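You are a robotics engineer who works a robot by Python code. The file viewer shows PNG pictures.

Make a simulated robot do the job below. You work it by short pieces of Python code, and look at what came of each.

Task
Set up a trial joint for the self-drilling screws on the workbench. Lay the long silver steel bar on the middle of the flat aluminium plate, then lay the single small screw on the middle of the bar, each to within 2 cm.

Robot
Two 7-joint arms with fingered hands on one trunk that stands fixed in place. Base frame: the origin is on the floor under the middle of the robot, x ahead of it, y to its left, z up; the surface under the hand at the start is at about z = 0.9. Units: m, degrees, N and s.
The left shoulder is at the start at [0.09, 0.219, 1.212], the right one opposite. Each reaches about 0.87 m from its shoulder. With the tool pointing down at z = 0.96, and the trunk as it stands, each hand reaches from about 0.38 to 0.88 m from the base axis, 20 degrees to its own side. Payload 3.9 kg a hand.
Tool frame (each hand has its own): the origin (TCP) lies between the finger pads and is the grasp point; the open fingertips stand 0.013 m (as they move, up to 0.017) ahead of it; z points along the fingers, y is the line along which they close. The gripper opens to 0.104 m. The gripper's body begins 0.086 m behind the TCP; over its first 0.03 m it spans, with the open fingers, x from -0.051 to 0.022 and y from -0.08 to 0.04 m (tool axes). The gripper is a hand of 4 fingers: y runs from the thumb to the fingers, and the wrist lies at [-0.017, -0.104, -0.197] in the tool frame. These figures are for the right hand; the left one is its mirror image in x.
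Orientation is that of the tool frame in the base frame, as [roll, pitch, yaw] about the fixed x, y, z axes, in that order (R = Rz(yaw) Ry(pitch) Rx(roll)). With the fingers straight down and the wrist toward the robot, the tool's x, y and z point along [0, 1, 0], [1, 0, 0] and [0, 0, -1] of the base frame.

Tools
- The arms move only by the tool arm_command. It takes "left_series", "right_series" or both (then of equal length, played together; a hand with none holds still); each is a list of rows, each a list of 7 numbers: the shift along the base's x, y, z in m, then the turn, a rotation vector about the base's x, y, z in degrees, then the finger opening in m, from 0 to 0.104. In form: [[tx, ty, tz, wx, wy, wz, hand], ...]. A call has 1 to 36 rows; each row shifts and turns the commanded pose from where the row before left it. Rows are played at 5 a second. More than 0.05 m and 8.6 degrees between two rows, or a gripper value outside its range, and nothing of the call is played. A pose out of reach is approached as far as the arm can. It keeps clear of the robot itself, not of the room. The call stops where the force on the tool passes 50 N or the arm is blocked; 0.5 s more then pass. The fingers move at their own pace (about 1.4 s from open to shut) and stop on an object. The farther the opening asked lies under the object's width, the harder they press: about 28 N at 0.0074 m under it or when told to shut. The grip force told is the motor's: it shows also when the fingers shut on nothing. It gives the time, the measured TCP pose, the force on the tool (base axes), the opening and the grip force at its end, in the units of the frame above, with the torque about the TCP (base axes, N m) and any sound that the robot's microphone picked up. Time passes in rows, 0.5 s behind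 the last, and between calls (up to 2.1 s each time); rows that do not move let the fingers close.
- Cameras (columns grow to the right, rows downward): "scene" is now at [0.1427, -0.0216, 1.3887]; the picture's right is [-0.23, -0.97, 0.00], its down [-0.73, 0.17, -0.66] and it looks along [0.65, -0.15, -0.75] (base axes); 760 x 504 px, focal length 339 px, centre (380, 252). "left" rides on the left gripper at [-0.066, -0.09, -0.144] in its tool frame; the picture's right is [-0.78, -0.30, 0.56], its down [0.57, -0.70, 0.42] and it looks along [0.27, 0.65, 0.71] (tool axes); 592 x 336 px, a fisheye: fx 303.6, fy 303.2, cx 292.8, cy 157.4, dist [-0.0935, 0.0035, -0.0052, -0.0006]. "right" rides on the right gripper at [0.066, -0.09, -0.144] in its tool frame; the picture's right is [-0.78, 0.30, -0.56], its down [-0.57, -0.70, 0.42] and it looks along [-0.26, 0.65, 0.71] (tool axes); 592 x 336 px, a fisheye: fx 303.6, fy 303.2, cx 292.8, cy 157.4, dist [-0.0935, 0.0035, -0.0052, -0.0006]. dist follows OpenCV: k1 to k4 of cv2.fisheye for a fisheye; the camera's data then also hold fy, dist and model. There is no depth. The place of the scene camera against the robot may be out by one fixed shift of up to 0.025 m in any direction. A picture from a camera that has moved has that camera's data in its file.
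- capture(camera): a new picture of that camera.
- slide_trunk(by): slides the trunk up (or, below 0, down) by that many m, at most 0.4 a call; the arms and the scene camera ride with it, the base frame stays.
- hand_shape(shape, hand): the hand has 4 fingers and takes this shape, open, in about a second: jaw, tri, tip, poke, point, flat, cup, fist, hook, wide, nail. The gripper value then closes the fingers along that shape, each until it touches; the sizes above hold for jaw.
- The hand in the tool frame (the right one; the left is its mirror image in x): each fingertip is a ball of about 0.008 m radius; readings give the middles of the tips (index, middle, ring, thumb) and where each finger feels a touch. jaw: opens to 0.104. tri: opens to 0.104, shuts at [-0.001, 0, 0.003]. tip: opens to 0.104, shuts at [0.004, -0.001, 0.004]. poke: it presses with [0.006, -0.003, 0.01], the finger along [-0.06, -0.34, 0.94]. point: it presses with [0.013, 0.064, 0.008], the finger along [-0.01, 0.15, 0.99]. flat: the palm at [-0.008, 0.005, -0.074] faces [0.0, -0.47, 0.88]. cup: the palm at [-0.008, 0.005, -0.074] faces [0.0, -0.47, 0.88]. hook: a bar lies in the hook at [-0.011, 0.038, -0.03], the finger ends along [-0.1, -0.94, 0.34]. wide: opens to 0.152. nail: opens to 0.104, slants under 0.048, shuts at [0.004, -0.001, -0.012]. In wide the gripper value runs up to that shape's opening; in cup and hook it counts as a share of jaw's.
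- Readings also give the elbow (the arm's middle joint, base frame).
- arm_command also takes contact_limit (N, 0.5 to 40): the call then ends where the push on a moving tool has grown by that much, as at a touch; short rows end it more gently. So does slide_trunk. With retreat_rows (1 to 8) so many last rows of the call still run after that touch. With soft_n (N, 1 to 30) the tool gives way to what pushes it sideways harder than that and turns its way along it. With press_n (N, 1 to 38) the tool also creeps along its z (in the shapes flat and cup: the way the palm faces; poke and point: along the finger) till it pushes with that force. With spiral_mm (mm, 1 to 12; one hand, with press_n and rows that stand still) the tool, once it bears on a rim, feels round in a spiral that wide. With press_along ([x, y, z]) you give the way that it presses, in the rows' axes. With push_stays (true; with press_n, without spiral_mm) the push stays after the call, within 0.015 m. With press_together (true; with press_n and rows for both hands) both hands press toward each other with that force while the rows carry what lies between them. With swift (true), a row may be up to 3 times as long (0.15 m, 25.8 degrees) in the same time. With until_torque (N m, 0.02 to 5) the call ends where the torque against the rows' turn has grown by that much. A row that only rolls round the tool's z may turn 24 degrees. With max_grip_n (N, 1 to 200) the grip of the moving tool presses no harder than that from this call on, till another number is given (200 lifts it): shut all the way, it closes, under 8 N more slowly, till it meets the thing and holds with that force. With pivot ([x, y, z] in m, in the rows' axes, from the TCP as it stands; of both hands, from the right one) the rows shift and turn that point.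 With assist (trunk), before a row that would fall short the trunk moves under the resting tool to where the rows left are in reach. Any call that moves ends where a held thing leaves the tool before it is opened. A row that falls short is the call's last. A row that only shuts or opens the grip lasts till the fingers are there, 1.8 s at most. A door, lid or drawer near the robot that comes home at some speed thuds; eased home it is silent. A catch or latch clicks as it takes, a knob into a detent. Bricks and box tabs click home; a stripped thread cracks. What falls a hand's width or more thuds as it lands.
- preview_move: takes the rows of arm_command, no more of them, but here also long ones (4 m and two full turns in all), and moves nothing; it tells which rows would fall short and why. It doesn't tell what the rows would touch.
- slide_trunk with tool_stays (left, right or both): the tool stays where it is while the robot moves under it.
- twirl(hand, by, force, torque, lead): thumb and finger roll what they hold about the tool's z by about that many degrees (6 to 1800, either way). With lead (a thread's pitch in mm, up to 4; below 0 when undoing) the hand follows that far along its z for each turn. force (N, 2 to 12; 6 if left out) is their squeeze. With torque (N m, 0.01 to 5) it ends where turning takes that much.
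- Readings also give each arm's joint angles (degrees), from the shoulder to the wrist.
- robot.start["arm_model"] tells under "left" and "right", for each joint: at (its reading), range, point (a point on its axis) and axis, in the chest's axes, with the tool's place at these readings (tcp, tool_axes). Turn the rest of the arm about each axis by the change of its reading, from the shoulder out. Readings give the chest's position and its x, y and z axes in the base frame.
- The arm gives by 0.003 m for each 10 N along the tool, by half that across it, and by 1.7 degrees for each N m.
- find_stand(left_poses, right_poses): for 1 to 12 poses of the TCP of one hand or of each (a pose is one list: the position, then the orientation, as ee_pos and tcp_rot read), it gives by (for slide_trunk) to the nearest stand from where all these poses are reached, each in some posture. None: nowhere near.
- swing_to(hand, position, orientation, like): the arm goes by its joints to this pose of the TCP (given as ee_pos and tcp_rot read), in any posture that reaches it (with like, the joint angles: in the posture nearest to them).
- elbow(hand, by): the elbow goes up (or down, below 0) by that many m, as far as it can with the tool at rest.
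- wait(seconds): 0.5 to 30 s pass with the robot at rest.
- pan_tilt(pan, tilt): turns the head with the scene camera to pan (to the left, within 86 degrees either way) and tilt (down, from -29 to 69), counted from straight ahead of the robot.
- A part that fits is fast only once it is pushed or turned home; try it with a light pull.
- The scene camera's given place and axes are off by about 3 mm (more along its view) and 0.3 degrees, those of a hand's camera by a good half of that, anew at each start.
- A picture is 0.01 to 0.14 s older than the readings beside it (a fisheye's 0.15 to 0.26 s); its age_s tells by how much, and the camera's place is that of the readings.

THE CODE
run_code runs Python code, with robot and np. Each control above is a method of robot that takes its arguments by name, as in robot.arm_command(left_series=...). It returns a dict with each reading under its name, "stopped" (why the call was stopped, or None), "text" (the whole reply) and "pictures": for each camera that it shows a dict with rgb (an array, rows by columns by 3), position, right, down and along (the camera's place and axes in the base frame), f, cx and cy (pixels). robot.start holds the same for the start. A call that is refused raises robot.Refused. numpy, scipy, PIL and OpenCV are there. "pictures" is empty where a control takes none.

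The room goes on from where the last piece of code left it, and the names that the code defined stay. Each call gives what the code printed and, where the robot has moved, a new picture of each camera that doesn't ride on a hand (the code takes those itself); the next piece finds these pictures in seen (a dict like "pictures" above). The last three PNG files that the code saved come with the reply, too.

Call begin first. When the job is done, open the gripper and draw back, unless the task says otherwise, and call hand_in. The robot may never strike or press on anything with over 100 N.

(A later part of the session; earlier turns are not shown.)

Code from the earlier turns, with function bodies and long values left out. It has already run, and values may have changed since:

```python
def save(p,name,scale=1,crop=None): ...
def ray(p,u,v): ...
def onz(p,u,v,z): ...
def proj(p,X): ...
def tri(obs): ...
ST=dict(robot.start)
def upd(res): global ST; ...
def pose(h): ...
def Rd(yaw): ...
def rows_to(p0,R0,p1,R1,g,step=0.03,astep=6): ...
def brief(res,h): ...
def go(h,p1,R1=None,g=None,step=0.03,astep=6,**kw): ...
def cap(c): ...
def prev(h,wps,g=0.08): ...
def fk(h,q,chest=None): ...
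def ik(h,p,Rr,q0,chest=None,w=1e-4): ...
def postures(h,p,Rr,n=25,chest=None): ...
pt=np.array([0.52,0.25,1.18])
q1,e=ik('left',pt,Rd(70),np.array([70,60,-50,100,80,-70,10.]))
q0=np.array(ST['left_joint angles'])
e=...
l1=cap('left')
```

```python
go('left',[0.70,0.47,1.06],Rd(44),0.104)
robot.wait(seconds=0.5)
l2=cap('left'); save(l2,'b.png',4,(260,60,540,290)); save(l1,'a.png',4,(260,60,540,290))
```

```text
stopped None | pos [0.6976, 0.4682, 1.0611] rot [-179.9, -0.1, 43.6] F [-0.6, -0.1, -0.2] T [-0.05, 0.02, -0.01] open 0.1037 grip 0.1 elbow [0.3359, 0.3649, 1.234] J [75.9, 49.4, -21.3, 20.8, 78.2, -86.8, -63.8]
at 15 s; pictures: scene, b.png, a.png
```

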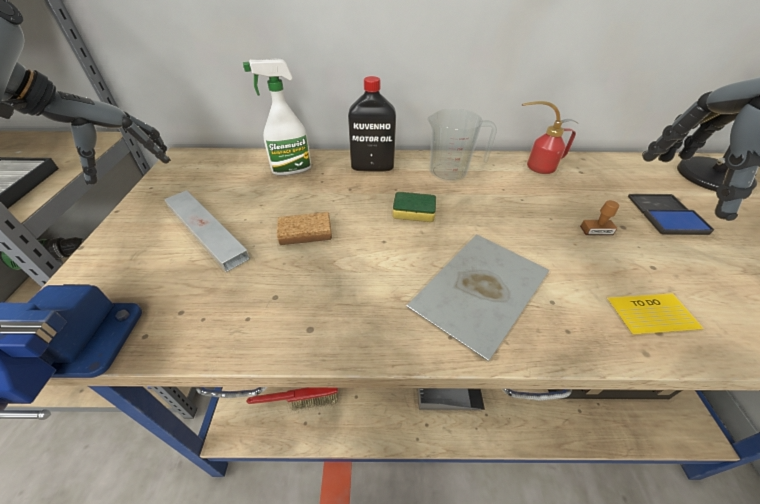

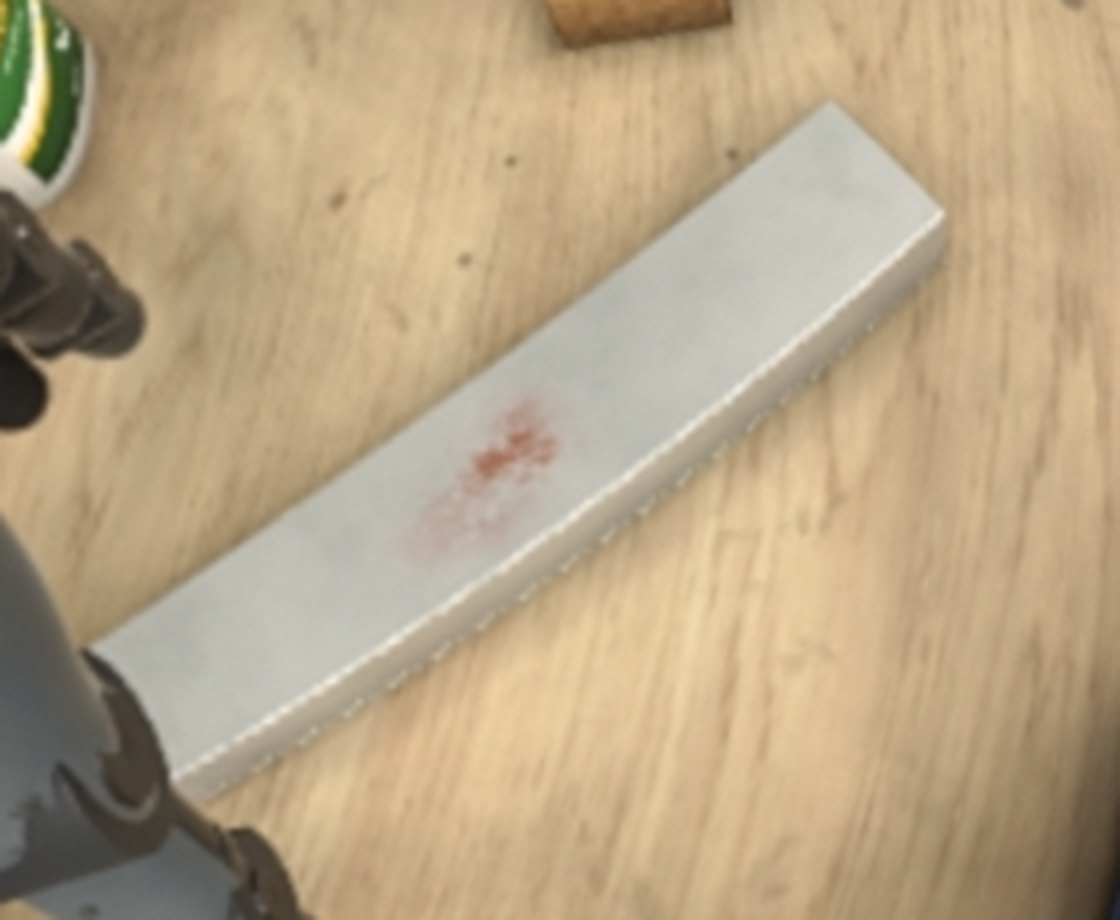

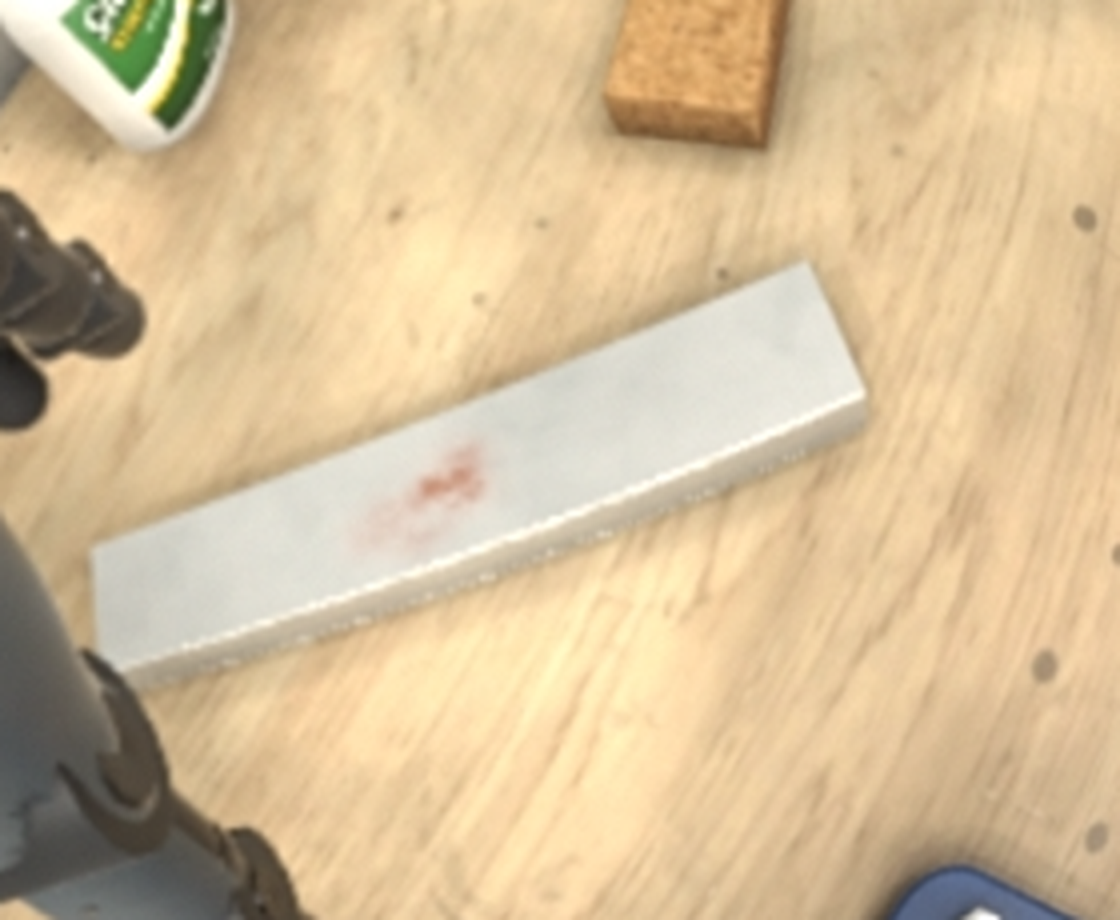

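```python
c4=lambda u,v,x0=260,y0=60,k=4:(x0+u/k-0.5,y0+v/k-0.5)
print(tri([(l1,*c4(808,261)),(l2,*c4(832,99))]))
print(tri([(l1,*c4(866,393)),(l2,*c4(945,212))]))
print(tri([(l1,*c4(866,430)),(l2,*c4(943,262))]))
print(tri([(l1,*c4(434,487)),(l2,*c4(491,464))]))
print('table',tri([(l1,*c4(722,273)),(l2,*c4(732,154))]),tri([(l1,*c4(479,299)),(l2,*c4(464,260))]),tri([(l1,*c4(394,214)),(l2,*c4(337,199))]))
for z in (0.92,0.925):
    print(z,[onz(l1,*c4(*q),z) for q in [(808,261),(866,393),(91,550),(120,668)]])
    print(z,[onz(l2,*c4(*q),z) for q in [(832,99),(945,212),(88,648),(175,776)]])
```

```text
(array([0.624 , 0.2719, 0.9312]), [0.0005, 0.0005])
(array([0.5889, 0.3069, 0.9295]), [0.0006, 0.0006])
(array([0.5894, 0.308 , 0.905 ]), [0.0001, 0.0001])
(array([0.711 , 0.3887, 0.9275]), [0.0005, 0.0005])
table (array([0.6611, 0.2738, 0.9053]), [0.0006, 0.0006]) (array([0.7472, 0.3135, 0.9028]), [0.0005, 0.0005]) (array([0.7983, 0.293 , 0.907 ]), [0.0006, 0.0006])
0.92 [array([0.6279, 0.2657, 0.92  ]), array([0.5913, 0.3024, 0.92  ]), array([0.8302, 0.4657, 0.92  ]), array([0.7878, 0.4957, 0.92  ])]
0.92 [array([0.6251, 0.2636, 0.92  ]), array([0.5885, 0.3012, 0.92  ]), array([0.8258, 0.4607, 0.92  ]), array([0.7801, 0.4898, 0.92  ])]
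0.925 [array([0.6264, 0.2683, 0.925 ]), array([0.5903, 0.3045, 0.925 ]), array([0.8257, 0.4654, 0.925 ]), array([0.7839, 0.495 , 0.925 ])]
0.925 [array([0.6245, 0.2675, 0.925 ]), array([0.5885, 0.3045, 0.925 ]), array([0.8216, 0.4611, 0.925 ]), array([0.7767, 0.4897, 0.925 ])]
at 15 s; pictures: none, as the robot has not moved
```

```python
go('left',[0.706,0.385,1.0],Rd(44.7),0.085)
go('left',[0.706,0.385,0.955],Rd(44.7),0.085,step=0.015)
robot.wait(seconds=0.5)
l3=cap('left'); save(l3,'a.png',2); print(ST['left_fingertips'])
robot.pan_tilt(pan=25,tilt=42); s3=cap('scene'); save(s3,'b.png',4,(220,130,480,330))
```

```text
stopped None | pos [0.7085, 0.3866, 1.0016] rot [-179.9, -0.2, 45.2] F [-1.5, -0.5, 0.2] T [-0.01, -0.03, 0.04] open 0.084 grip 0.1 elbow [0.3121, 0.3857, 1.1222] J [54.0, 46.2, -11.9, 56.2, 71.9, -83.2, -42.9]
stopped None | pos [0.7067, 0.3849, 0.9525] rot [-179.9, -0.1, 44.6] F [0.2, 0.5, -0.1] T [-0.01, 0.0, -0.04] open 0.085 grip 0.0 elbow [0.3042, 0.3855, 1.1071] J [50.6, 44.3, -12.0, 55.2, 71.6, -79.6, -45.9]
[[-0.0109, 0.0505, 0.0037], [0.011, 0.0503, 0.004], [0.0338, 0.051, 0.0001], [0.0001, -0.0508, 0.0033]]
at 20 s; pictures: scene, a.png, b.png
```

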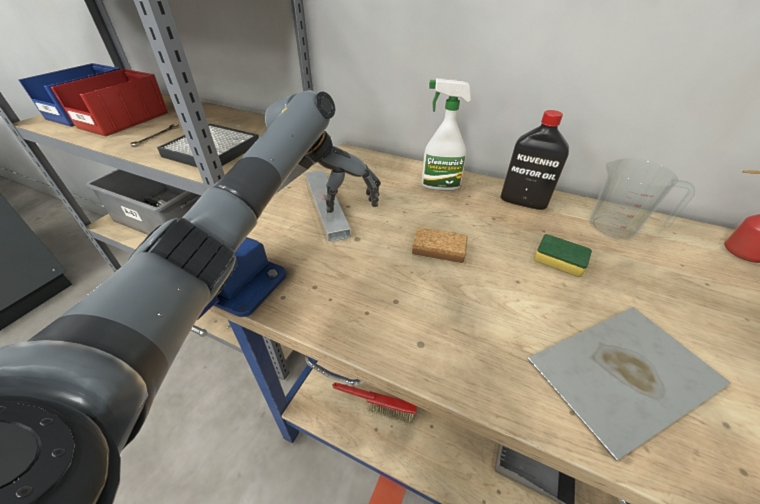

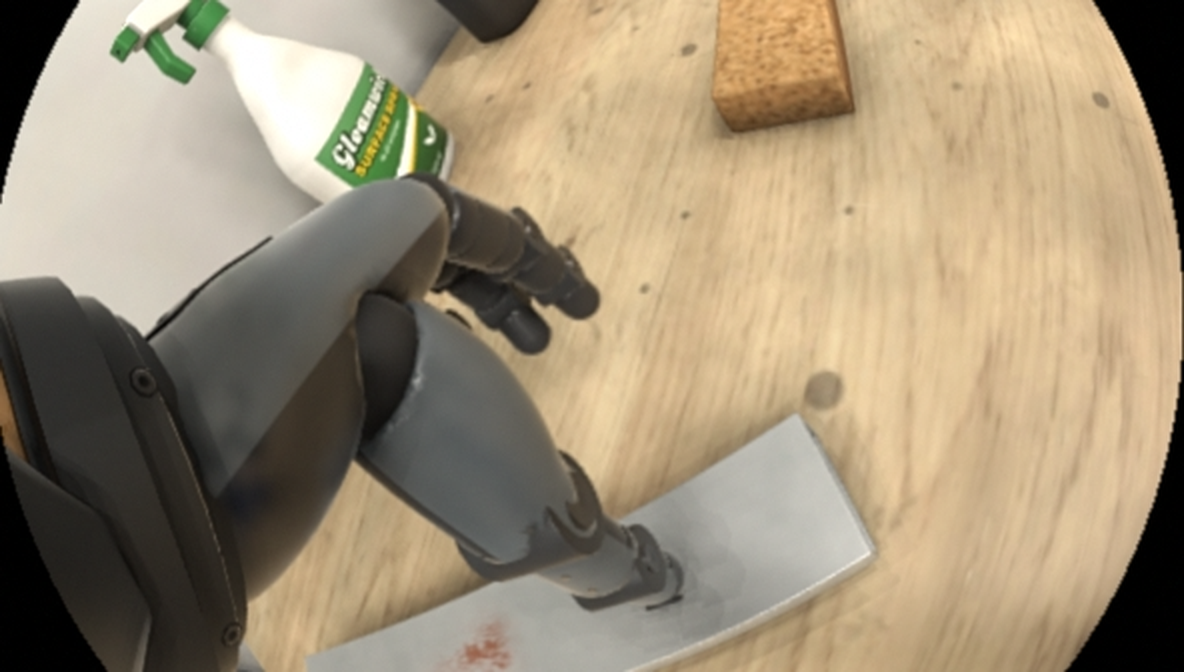

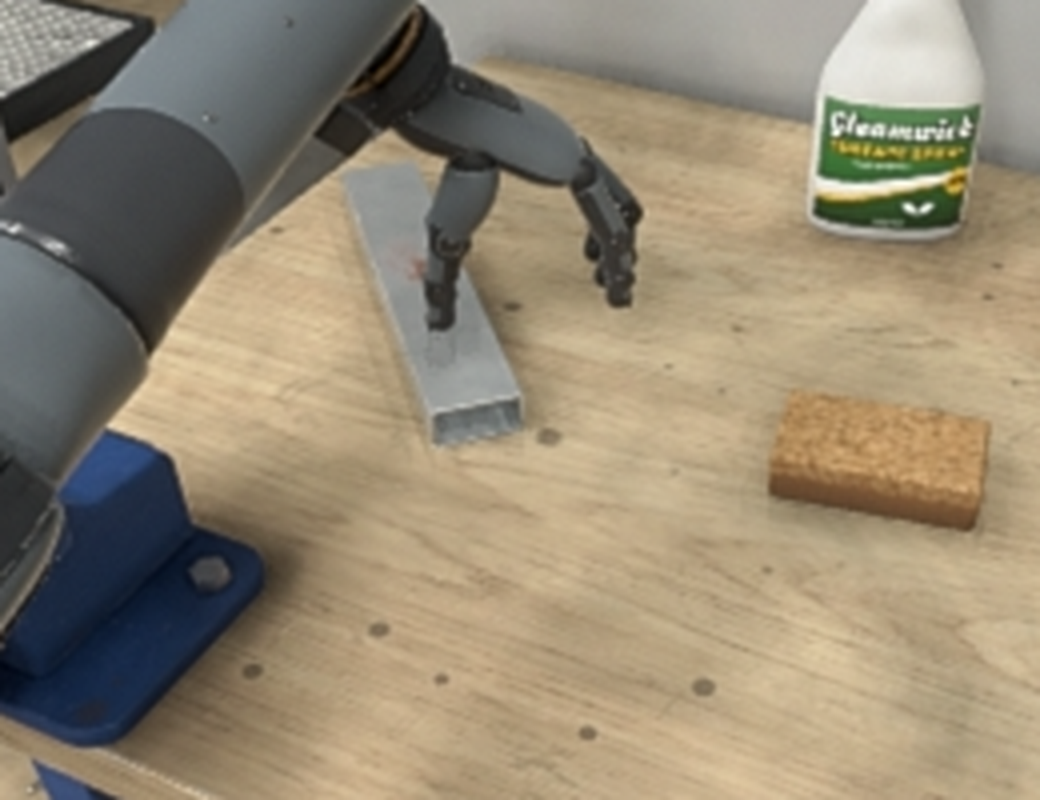

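```python
print(ST['text'])
for z in (0.925,0.93):
    print(z,[onz(l3,u/2,v/2,z) for u,v in [(797,413),(876,551),(307,657)]])
go('left',[0.706,0.385,1.02],Rd(44.7),0.085)
go('left',[0.66,0.48,1.10],Rd(50),0.085)
robot.wait(seconds=0.5)
l4=cap('left'); save(l4,'a.png',2)
s4=cap('scene'); save(s4,'b.png',4,(220,130,480,330))
```

```text
time_s: 17.8
left_ee_pos: [0.7067, 0.3849, 0.9525]
left_tcp_rot: [-179.9, -0.1, 44.6]
left_contact_force: [0.2, 0.5, -0.1]
left_torque: [-0.01, 0.0, -0.04]
left_opening: 0.085
left_grip_force: 0.0
left_shape: jaw
left_fingertips: [[-0.0109, 0.0505, 0.0037], [0.011, 0.0503, 0.004], [0.0338, 0.051, 0.0001], [0.0001, -0.0508, 0.0033]]
left_joint angles: [50.6, 44.3, -12.0, 55.2, 71.6, -79.6, -45.9]
left_elbow: [0.3042, 0.3855, 1.1071]
right_ee_pos: [0.4944, -0.3518, 1.1741]
right_tcp_rot: [180.0, 0.0, 90.1]
right_contact_force: [0.4, 0.2, -0.5]
right_torque: [0.01, 0.01, -0.01]
right_opening: 0.1034
right_grip_force: 0.0
right_shape: jaw
right_fingertips: [[0.0122, 0.0588, 0.0029], [-0.0108, 0.0602, 0.0038], [-0.0351, 0.0598, -0.0004], [-0.0005, -0.0604, 0.0009]]
right_joint angles: [12.1, 84.4, 18.8, 127.3, 80.5, -88.7, 38.4]
right_elbow: [0.1216, -0.5096, 1.1884]
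left joints allow a turn about the tool's z of: [10.0, -150.0]
trunk travel left (down, up): [-0.652, 0.288]
chest position: [0.0007, -0.0002, 1.196]
chest axes: [[1.0, 0.0, -0.0002], [0.0, 1.0, 0.0], [0.0002, 0.0, 1.0]]
head pan, tilt: [0.1, 45.0]
0.925 [array([0.6566, 0.3593, 0.925 ]), array([0.6197, 0.3952, 0.925 ]), array([0.8554, 0.5511, 0.925 ])]
0.93 [array([0.6548, 0.3606, 0.93  ]), array([0.619 , 0.3954, 0.93  ]), array([0.8479, 0.5467, 0.93  ])]
stopped None | pos [0.7058, 0.384, 1.0201] rot [179.6, 0.0, 44.7] F [-0.4, 0.8, -0.8] T [0.03, -0.02, -0.05] open 0.085 grip 0.0 elbow [0.31, 0.3886, 1.1282] J [55.0, 46.7, -10.8, 57.2, 72.2, -85.3, -42.1]
stopped None | pos [0.6591, 0.4807, 1.0995] rot [179.8, 0.0, 49.8] F [-0.5, 0.5, -1.5] T [-0.02, 0.01, 0.02] open 0.085 grip 0.0 elbow [0.2901, 0.4239, 1.1682] J [57.2, 57.3, -5.2, 55.3, 75.0, -94.2, -42.8]
at 23 s; pictures: scene, a.png, b.png
```

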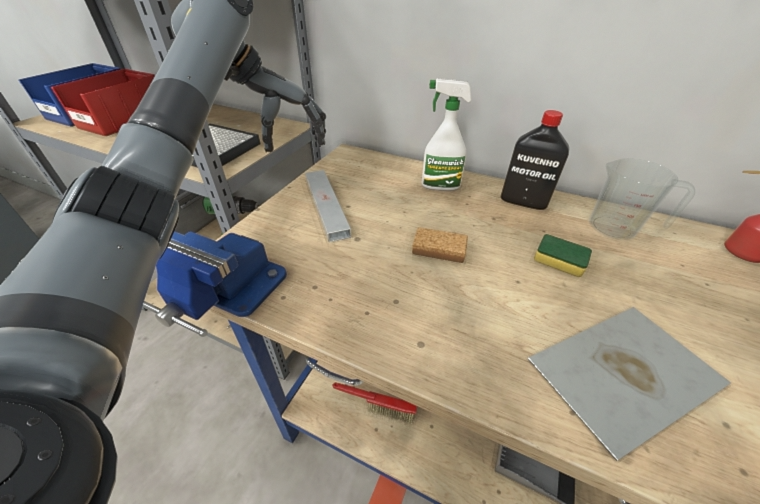

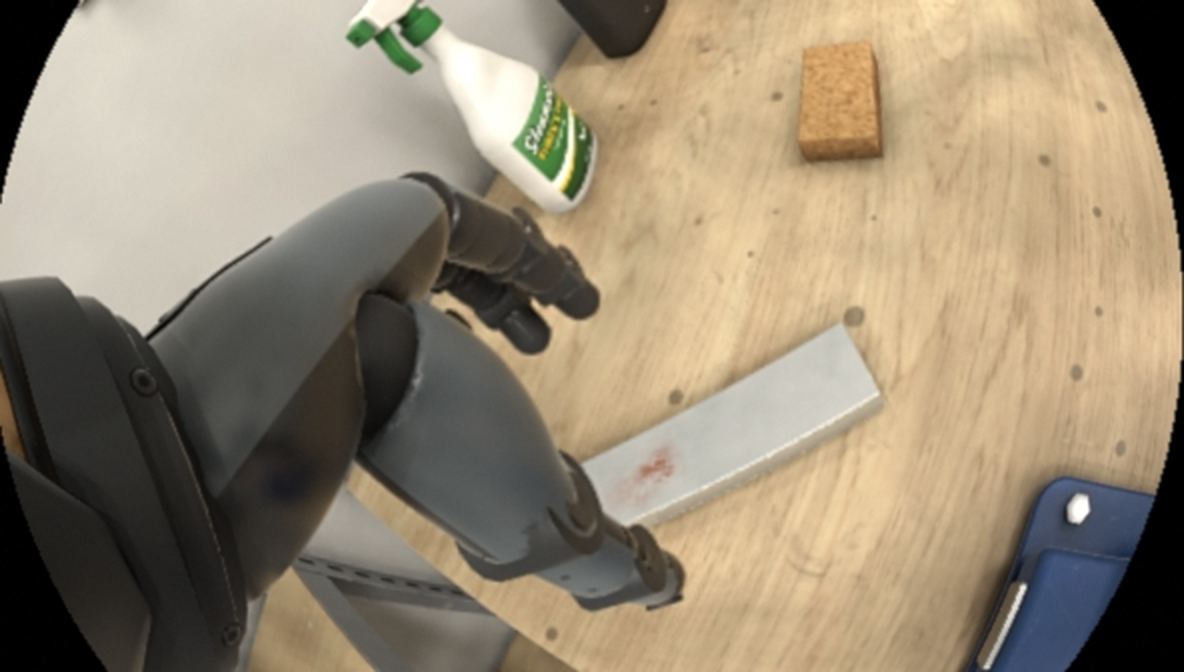

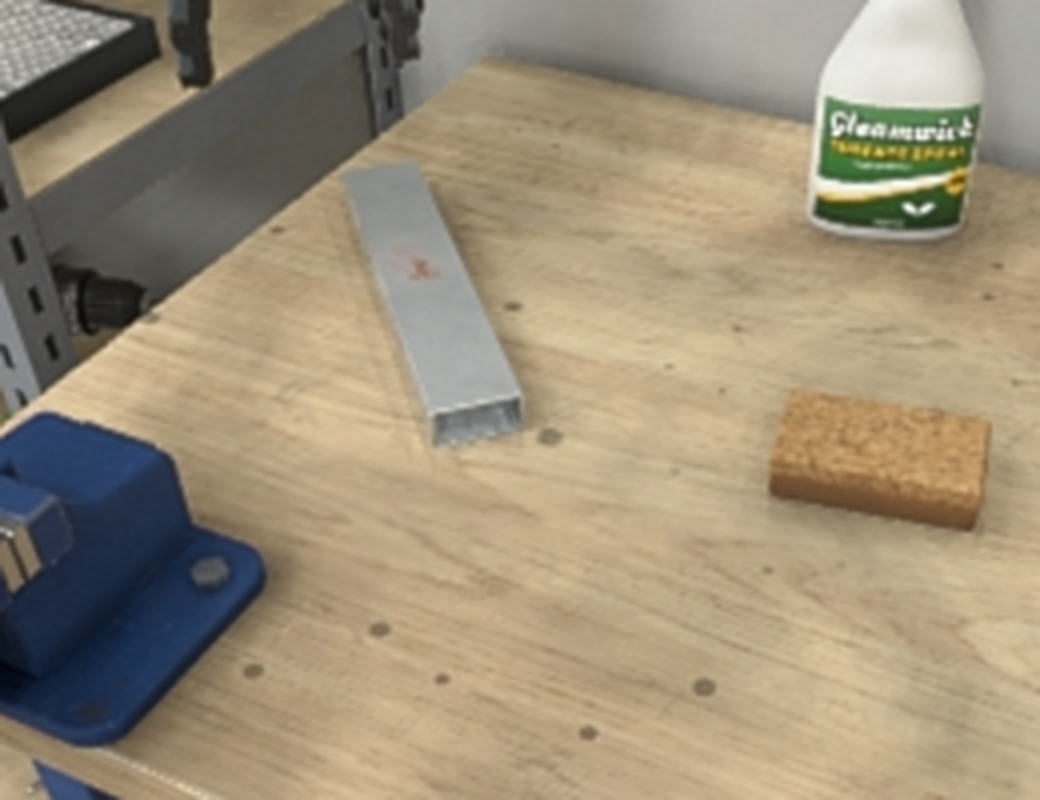

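```python
print(tri([(l3,797/2,413/2),(l4,842/2,322/2)]),tri([(l3,876/2,551/2),(l4,883/2,395/2)]),tri([(l3,824/2,389/2),(l4,853/2,316/2)]))
for z in (0.925,0.928):
    print(z,[onz(l4,u/2,v/2,z) for u,v in [(842,322),(883,395),(582,463),(626,523),(650,468)]])
    print(z,[onz(s4,220+u/4,130+v/4,z) for u,v in [(521,394),(431,410),(417,162),(343,173)]])
prev('left',[([0.73,0.467,1.0],Rd(44.5)),([0.73,0.467,0.92],Rd(44.5)),([0.73,0.467,1.0],Rd(44.5)),([0.55,-0.18,1.02],Rd(-40)),([0.55,-0.18,0.915],Rd(-40))])
for cz in (1.197,1.15,1.1):
    q,e=ik('left',np.array([0.73,0.467,0.92]),Rd(44.5),np.array(ST['left_joint angles']),chest=[0,0,cz]); print(cz,q.round(),e,fk('left',q,[0,0,cz])[2][3:])
print('vice',[onz(s4,u,v,z) for u,v,z in [(235,258,1.03),(175,236,1.03),(260,245,0.98),(285,272,0.91)]])
```

```text
(array([0.6599, 0.3563, 0.9121]), [0.0011, 0.0011]) (array([0.6212, 0.3944, 0.9078]), [0.0008, 0.0008]) (array([0.6647, 0.336 , 0.8755]), [0.0002, 0.0002])
0.925 [array([0.6544, 0.3617, 0.925 ]), array([0.6167, 0.399 , 0.925 ]), array([0.7904, 0.4916, 0.925 ]), array([0.7404, 0.5153, 0.925 ]), array([0.7409, 0.478 , 0.925 ])]
0.925 [array([0.6629, 0.3606, 0.925 ]), array([0.629 , 0.3991, 0.925 ]), array([0.8662, 0.5564, 0.925 ]), array([0.8307, 0.5951, 0.925 ])]
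0.928 [array([0.6534, 0.3629, 0.928 ]), array([0.616 , 0.3999, 0.928 ]), array([0.7881, 0.4916, 0.928 ]), array([0.7386, 0.515 , 0.928 ]), array([0.7391, 0.4781, 0.928 ])]
0.928 [array([0.6596, 0.3586, 0.928 ]), array([0.626 , 0.3969, 0.928 ]), array([0.8616, 0.5531, 0.928 ]), array([0.8263, 0.5916, 0.928 ])]
13 left hand would fall short: row 2, 3, 4, 5 (row 2: the arm is stretched; short by 0.051 m and 2.0 degrees; another posture of the arm reaches the last pose; with assist the robot looks for a place from which the rows are in reach)
left fingertips at the last pose, as now bent (base frame): [[0.51, -0.211, 0.911], [0.527, -0.225, 0.911], [0.544, -0.241, 0.915], [0.583, -0.141, 0.913]]
1.197 [ 67.  46. -33.  21.  91. -71. -68.] 0.025942610203751056 [[0.3388 0.3623 1.1693]
 [0.4354 0.4186 1.1533]
 [0.6415 0.5363 1.1192]
 [0.6669 0.5144 1.0756]]
1.15 [ 71.  48. -34.  21.  91. -75. -66.] 0.021842164467833797 [[0.3408 0.3633 1.1435]
 [0.4381 0.4202 1.1352]
 [0.6456 0.5391 1.1174]
 [0.6706 0.5169 1.0738]]
1.1 [ 75.  49. -36.  21.  91. -79. -63.] 0.020344326831400243 [[0.3416 0.3636 1.1163]
 [0.4391 0.4208 1.1162]
 [0.647  0.5403 1.116 ]
 [0.672  0.5179 1.0725]]
vice [array([0.4032, 0.4202, 1.03  ]), array([0.4023, 0.5527, 1.03  ]), array([0.4862, 0.454 , 0.98  ]), array([0.4986, 0.4215, 0.91  ])]
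at 23 s; pictures: scene
```

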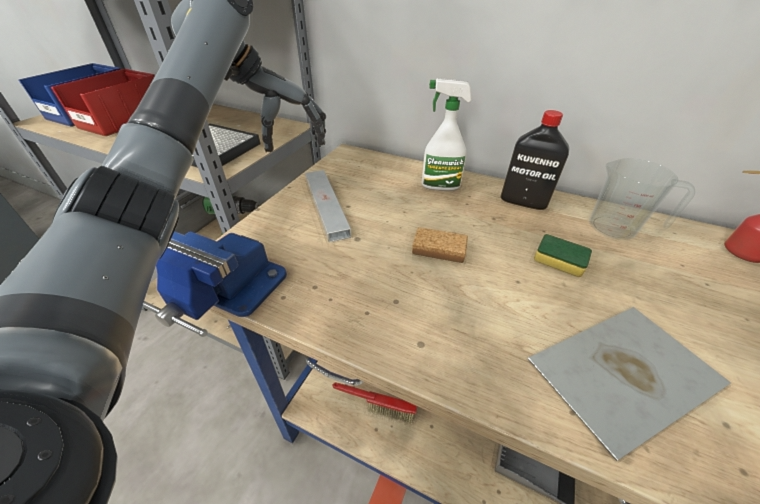

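```python
prev('left',[([0.687,0.4276,1.0],Rd(44)),([0.687,0.4276,0.915],Rd(44)),([0.65,0.34,0.915],Rd(44))])
go('left',[0.687,0.4276,1.0],Rd(44),0.085)
go('left',[0.687,0.4276,0.955],Rd(44),0.085,step=0.015)
robot.wait(seconds=0.5)
l5=cap('left'); save(l5,'a.png',2)
s5=cap('scene'); save(s5,'b.png',4,(220,130,480,330))
```

```text
4 every row is in reach
left fingertips at the last pose, as now bent (base frame): [[0.678, 0.296, 0.911], [0.693, 0.312, 0.911], [0.711, 0.327, 0.915], [0.615, 0.376, 0.913]]
stopped None | pos [0.6871, 0.4272, 1.0011] rot [-179.9, 0.1, 44.1] F [0.4, 0.5, 0.6] T [0.02, -0.01, 0.01] open 0.085 grip 0.1 elbow [0.3035, 0.3981, 1.1288] J [52.7, 48.9, -8.2, 54.2, 73.2, -86.5, -48.2]
stopped None | pos [0.6876, 0.4284, 0.954] rot [-179.8, 0.1, 44.1] F [-0.6, 0.0, 0.5] T [-0.01, 0.0, 0.0] open 0.085 grip 0.1 elbow [0.2989, 0.3971, 1.1104] J [49.6, 46.9, -8.4, 52.6, 72.6, -82.6, -51.1]
at 26 s; pictures: scene, a.png, b.png
```

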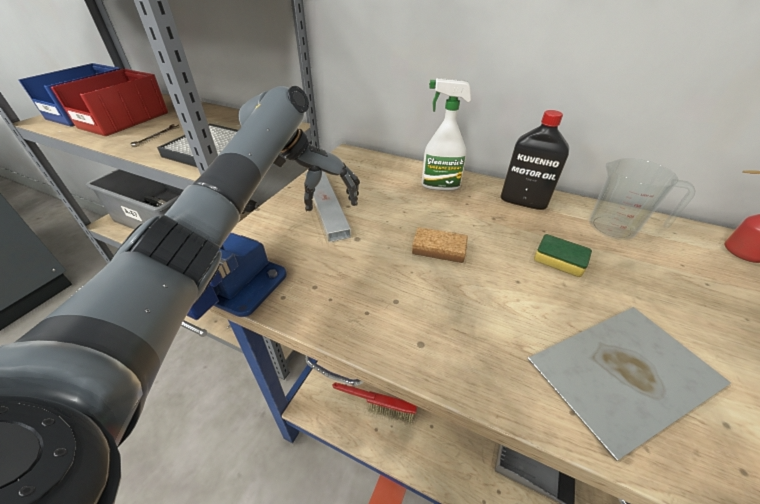

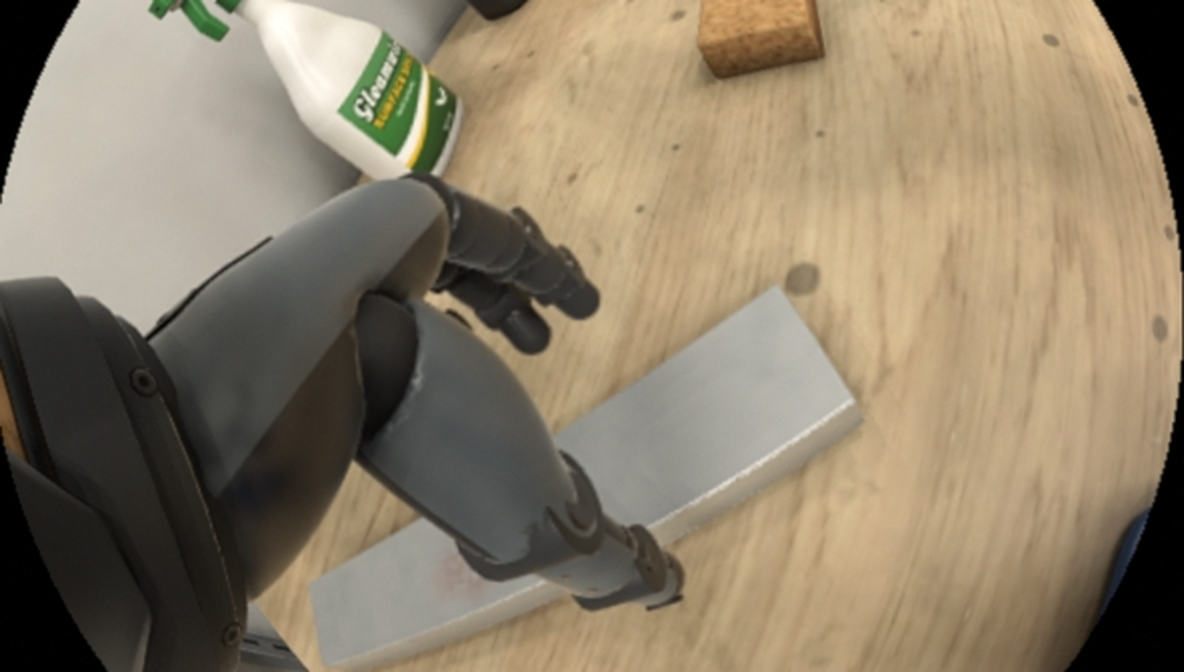

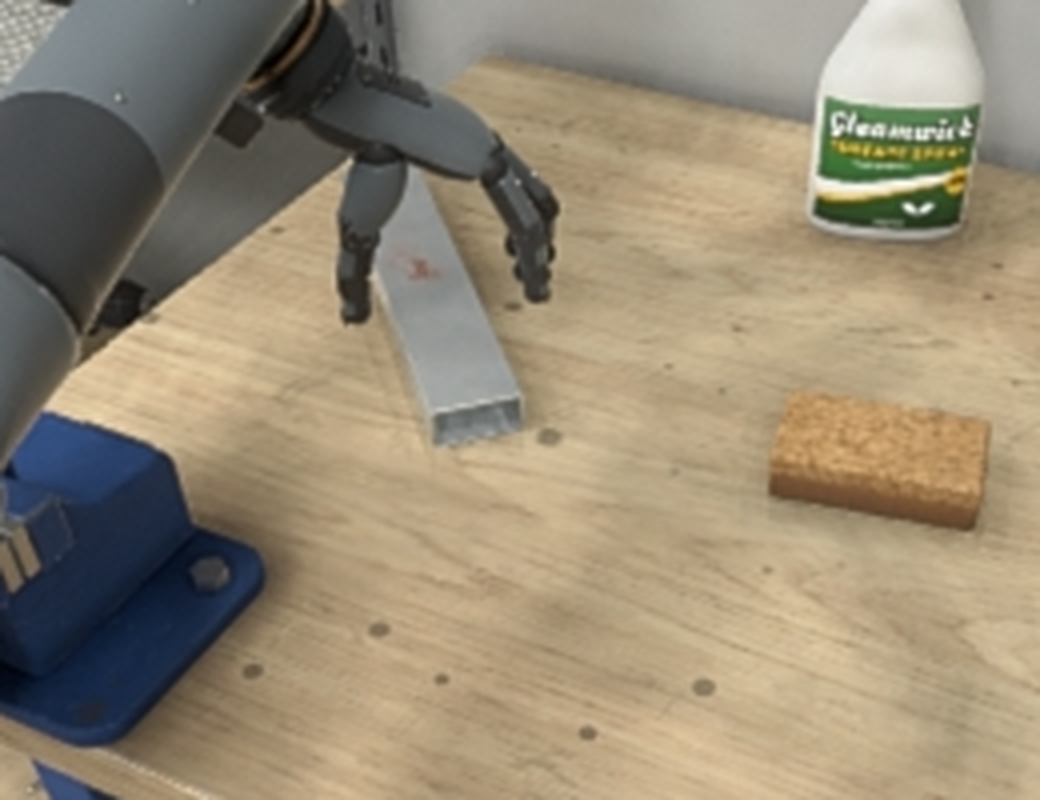

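```python
print([onz(l5,u/2,v/2,0.925) for u,v in [(778,285),(855,399),(310,584),(322,663)]])
brief(upd(robot.elbow(hand='left',by=0.06)),'left')
res=go('left',[0.687,0.4276,0.93],Rd(44),0.085,step=0.006,contact_limit=4)
res=go('left',[0.687,0.4276,0.908],Rd(44),0.085,step=0.002,contact_limit=3)
print(res['text'])
```

```text
[array([0.656 , 0.3593, 0.925 ]), array([0.6202, 0.3956, 0.925 ]), array([0.8574, 0.5535, 0.925 ]), array([0.8248, 0.5896, 0.925 ])]
stopped None | pos [0.6875, 0.427, 0.9545] rot [-179.9, 0.1, 44.1] F [-0.5, -0.2, 0.6] T [-0.02, 0.01, 0.01] open 0.085 grip 0.1 elbow [0.2857, 0.4306, 1.1655] J [57.7, 61.6, -43.3, 53.3, 103.5, -68.8, -50.5]
stopped None | pos [0.6862, 0.4285, 0.9295] rot [-179.9, 0.1, 43.7] F [0.2, -0.5, 0.2] T [-0.03, 0.02, -0.01] open 0.085 grip 0.1 elbow [0.2874, 0.4254, 1.152] J [56.2, 59.6, -42.9, 51.2, 103.1, -67.5, -53.0]
stopped stopped in row 11 (left hand): the force on the tool changed by as much as was asked; the commanded pose now lies on the row's line, as far along as the tool got | pos [0.688, 0.4255, 0.9123] rot [179.9, -0.1, 44.0] F [-0.3, 0.4, 0.2] T [0.01, -0.04, 0.03] open 0.0845 grip 0.0 elbow [0.2884, 0.4243, 1.1477] J [55.0, 58.3, -42.6, 50.3, 102.6, -65.9, -54.0]
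    left_touch: [-, [0.0108, 0.052, 0.0129], -, -]
time_s: 31.5
left_ee_pos: [0.688, 0.4255, 0.9123]
left_tcp_rot: [179.9, -0.1, 44.0]
left_contact_force: [-0.3, 0.4, 0.2]
left_torque: [0.01, -0.04, 0.03]
left_opening: 0.0845
left_grip_force: 0.0
left_shape: jaw
left_fingertips: [[-0.0109, 0.0505, 0.0037], [0.011, 0.0503, 0.004], [0.0338, 0.051, 0.0001], [0.0001, -0.0508, 0.0033]]
left_touch: [-, [0.0108, 0.052, 0.0129], -, -]
left_joint angles: [55.0, 58.3, -42.6, 50.3, 102.6, -65.9, -54.0]
left_elbow: [0.2884, 0.4243, 1.1477]
right_ee_pos: [0.4941, -0.3519, 1.174]
right_tcp_rot: [180.0, 0.0, 90.1]
right_contact_force: [0.2, -0.5, -0.3]
right_torque: [0.01, -0.04, -0.02]
right_opening: 0.1034
right_grip_force: 0.1
right_shape: jaw
right_fingertips: [[0.0122, 0.0588, 0.0029], [-0.0108, 0.0602, 0.0038], [-0.0351, 0.0598, -0.0004], [-0.0005, -0.0604, 0.0009]]
right_joint angles: [12.1, 84.4, 18.8, 127.3, 80.5, -88.8, 38.4]
right_elbow: [0.122, -0.5083, 1.1839]
left joints allow a turn about the tool's z of: [10.0, -150.0]
trunk travel left (down, up): [-0.65, 0.29]
chest position: [0.0004, -0.0004, 1.196]
chest axes: [[1.0, 0.0, 0.0001], [0.0, 1.0, 0.0001], [-0.0001, -0.0001, 1.0]]
head pan, tilt: [25.0, 42.0]
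stopped in row 11 (left hand): the force on the tool changed by as much as was asked; the commanded pose now lies on the row's line, as far along as the tool got
at 32 s; pictures: scene
```

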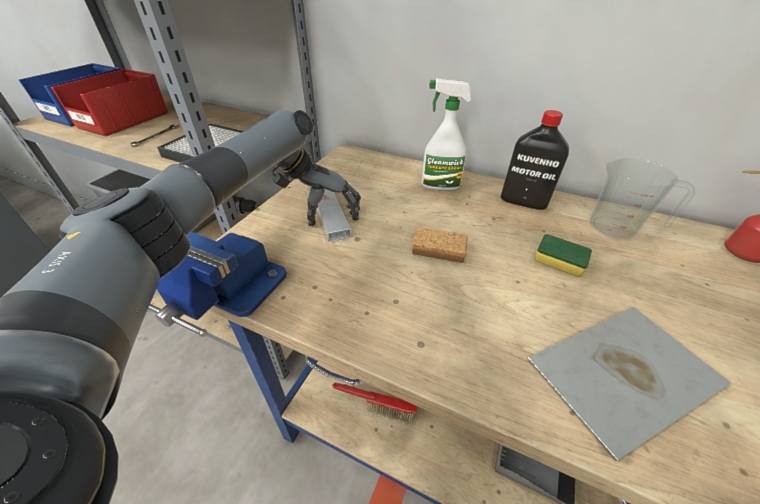

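```python
go('left',[0.6875,0.4275,0.9195],Rd(44),0.085,step=0.004)
res=upd(robot.arm_command(left_series=[[0,0,0,0,0,0,0.06],[0,0,0,0,0,0,0.0],[0,0,0,0,0,0,0.0]],max_grip_n=25)); brief(res,'left'); print(res['left_fingertips'])
if 0.04<res['left_opening']<0.06:
    d=np.array([-0.055,-0.085,0])/20
    res=upd(robot.arm_command(left_series=[[*d,0,0,0,0.0]]*20,contact_limit=15)); brief(res,'left')
l6=cap('left'); save(l6,'a.png',2)
```

```text
stopped None | pos [0.6884, 0.4296, 0.9199] rot [-179.9, -0.1, 44.0] F [-0.8, 0.2, -0.6] T [-0.01, 0.02, -0.01] open 0.0851 grip 0.1 elbow [0.2874, 0.4212, 1.1499] J [55.5, 58.7, -42.4, 50.3, 102.5, -66.8, -53.8]
stopped None | pos [0.6887, 0.4293, 0.9198] rot [-179.9, -0.1, 44.0] F [-0.3, 0.1, 0.4] T [-0.01, 0.02, -0.04] open 0.0479 grip 24.6 elbow [0.2874, 0.4212, 1.1499] J [55.5, 58.6, -42.4, 50.2, 102.5, -66.8, -53.9]
    left_touch: [[-0.0104, 0.0247, 0.0038], [0.0111, 0.0254, 0.0033], [0.0324, 0.0245, 0.0015], [-0.0004, -0.026, 0.0029]]
[[-0.01, 0.0312, 0.0043], [0.0108, 0.0308, 0.0043], [0.0316, 0.0311, 0.0009], [-0.0001, -0.0334, 0.0024]]
stopped None | pos [0.6321, 0.3442, 0.919] rot [-179.8, -0.1, 44.0] F [1.2, 1.9, 1.7] T [-0.03, -0.02, 0.04] open 0.0425 grip 24.4 elbow [0.2241, 0.4757, 1.1563] J [43.6, 73.1, -44.3, 87.9, 99.7, -54.3, -30.9]
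    left_touch: [[-0.0095, 0.0252, 0.004], [0.0116, 0.0239, 0.0036], [0.0312, 0.0238, 0.0001], [-0.0015, -0.0274, 0.0026]]
at 38 s; pictures: scene, a.png
```

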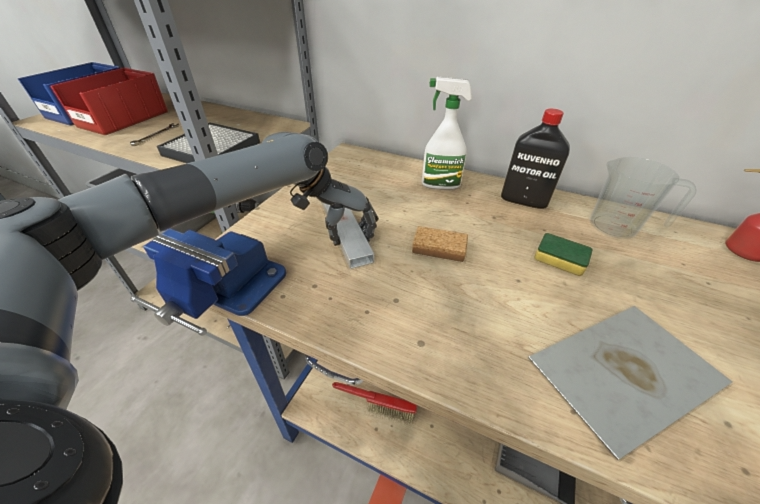

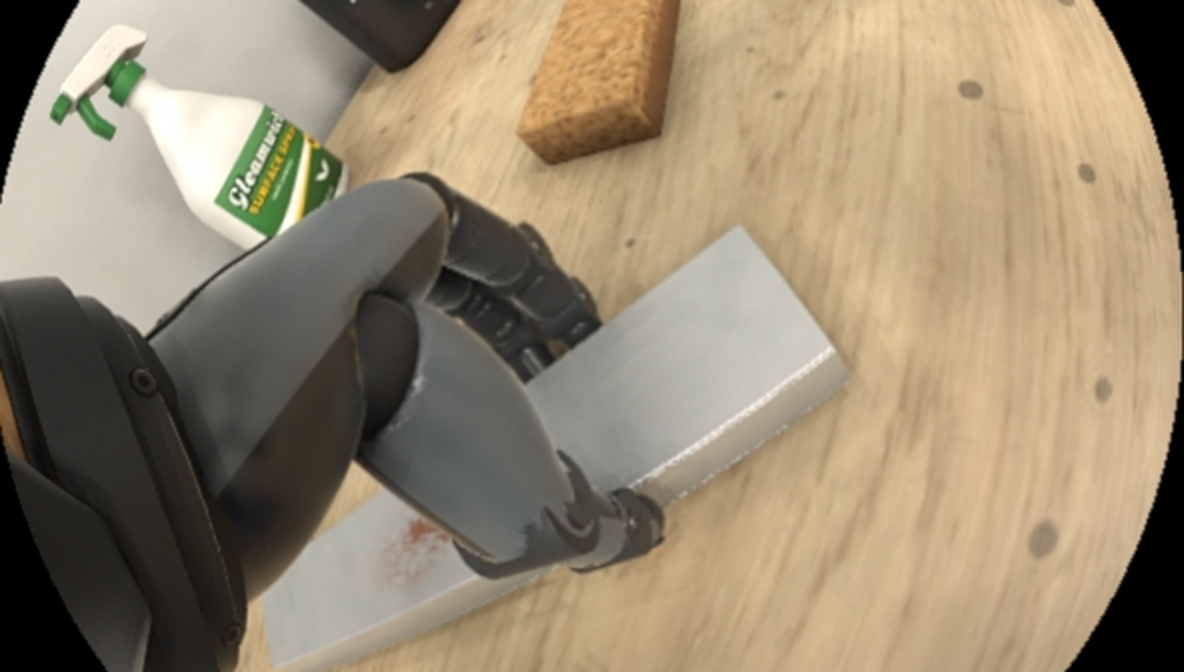

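```python
res=upd(robot.arm_command(left_series=[[0,0,0,0,0,0,0.085]]*2)); brief(res,'left')
p,_=pose('left')
go('left',[p[0],p[1],0.965],Rd(44),0.085,step=0.012)
robot.wait(seconds=0.5)
l7=cap('left'); save(l7,'a.png',2)
```

```text
stopped None | pos [0.632, 0.3442, 0.9188] rot [-179.9, -0.1, 44.0] F [0.1, 1.0, 0.1] T [0.02, -0.02, -0.03] open 0.0863 grip 0.2 elbow [0.2241, 0.4757, 1.1563] J [43.5, 73.1, -44.2, 88.0, 99.7, -54.1, -31.0]
stopped None | pos [0.6304, 0.3457, 0.965] rot [-180.0, -0.2, 44.1] F [0.1, -0.4, -0.6] T [0.04, -0.01, -0.02] open 0.0857 grip 0.1 elbow [0.2171, 0.4783, 1.1749] J [45.8, 75.8, -41.7, 90.0, 101.1, -58.2, -28.6]
at 42 s; pictures: scene, a.png
```

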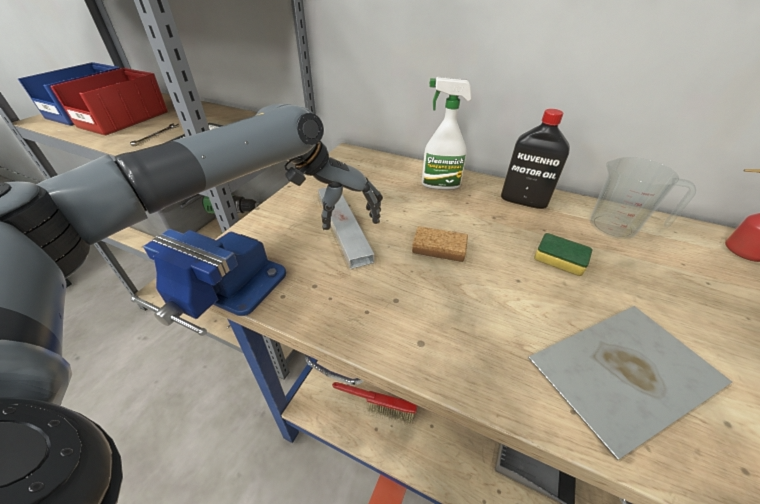

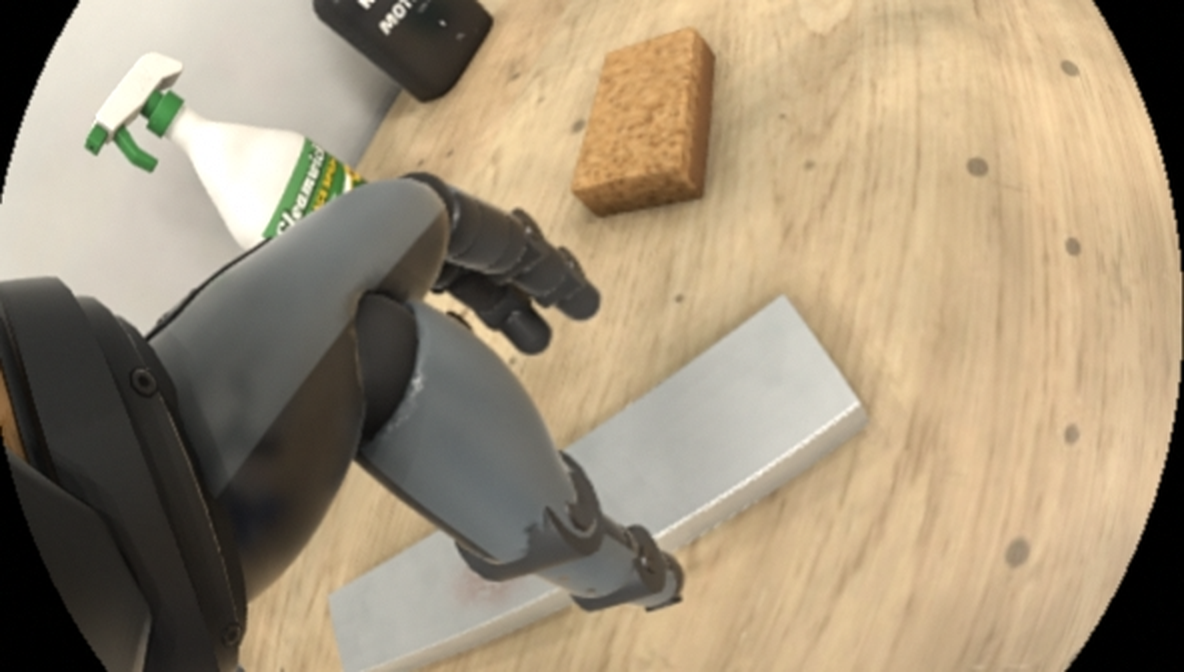

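```python
P=[onz(l7,u/2,v/2,0.925) for u,v in [(783,295),(861,401),(329,597)]]; print(P)
P6=[onz(l6,u/2,v/2,0.925) for u,v in [(741,225),(835,346),(261,598),(276,667)]]; print(P6)
bc=(P[1]+P[2])/2; d=P[2]-P[0]; byaw=np.degrees(np.arctan2(d[1],d[0])); print(bc,byaw,np.linalg.norm(d))
bu=d/np.linalg.norm(d)
tg=bc-0.006*bu
go('left',[tg[0],tg[1],0.96],Rd(byaw),0.085,step=0.015)
robot.wait(seconds=0.5)
l8=cap('left'); save(l8,'a.png',2)
s8=cap('scene'); save(s8,'b.png',4,(220,130,480,330))
```

```text
[array([0.6017, 0.2774, 0.925 ]), array([0.5647, 0.3125, 0.925 ]), array([0.797 , 0.4757, 0.925 ])]
[array([0.6006, 0.2753, 0.925 ]), array([0.5643, 0.3106, 0.925 ]), array([0.791, 0.482, 0.925]), array([0.7586, 0.5075, 0.925 ])]
[0.6808 0.3941 0.925 ] 45.428987418169505 0.27823872564983615
stopped None | pos [0.6771, 0.389, 0.9593] rot [-179.9, 0.2, 45.4] F [-0.2, 0.6, -0.5] T [0.02, 0.02, 0.01] open 0.0857 grip 0.2 elbow [0.2642, 0.4457, 1.1611] J [52.9, 65.8, -42.1, 68.5, 101.0, -64.7, -39.2]
at 44 s; pictures: scene, a.png, b.png
```

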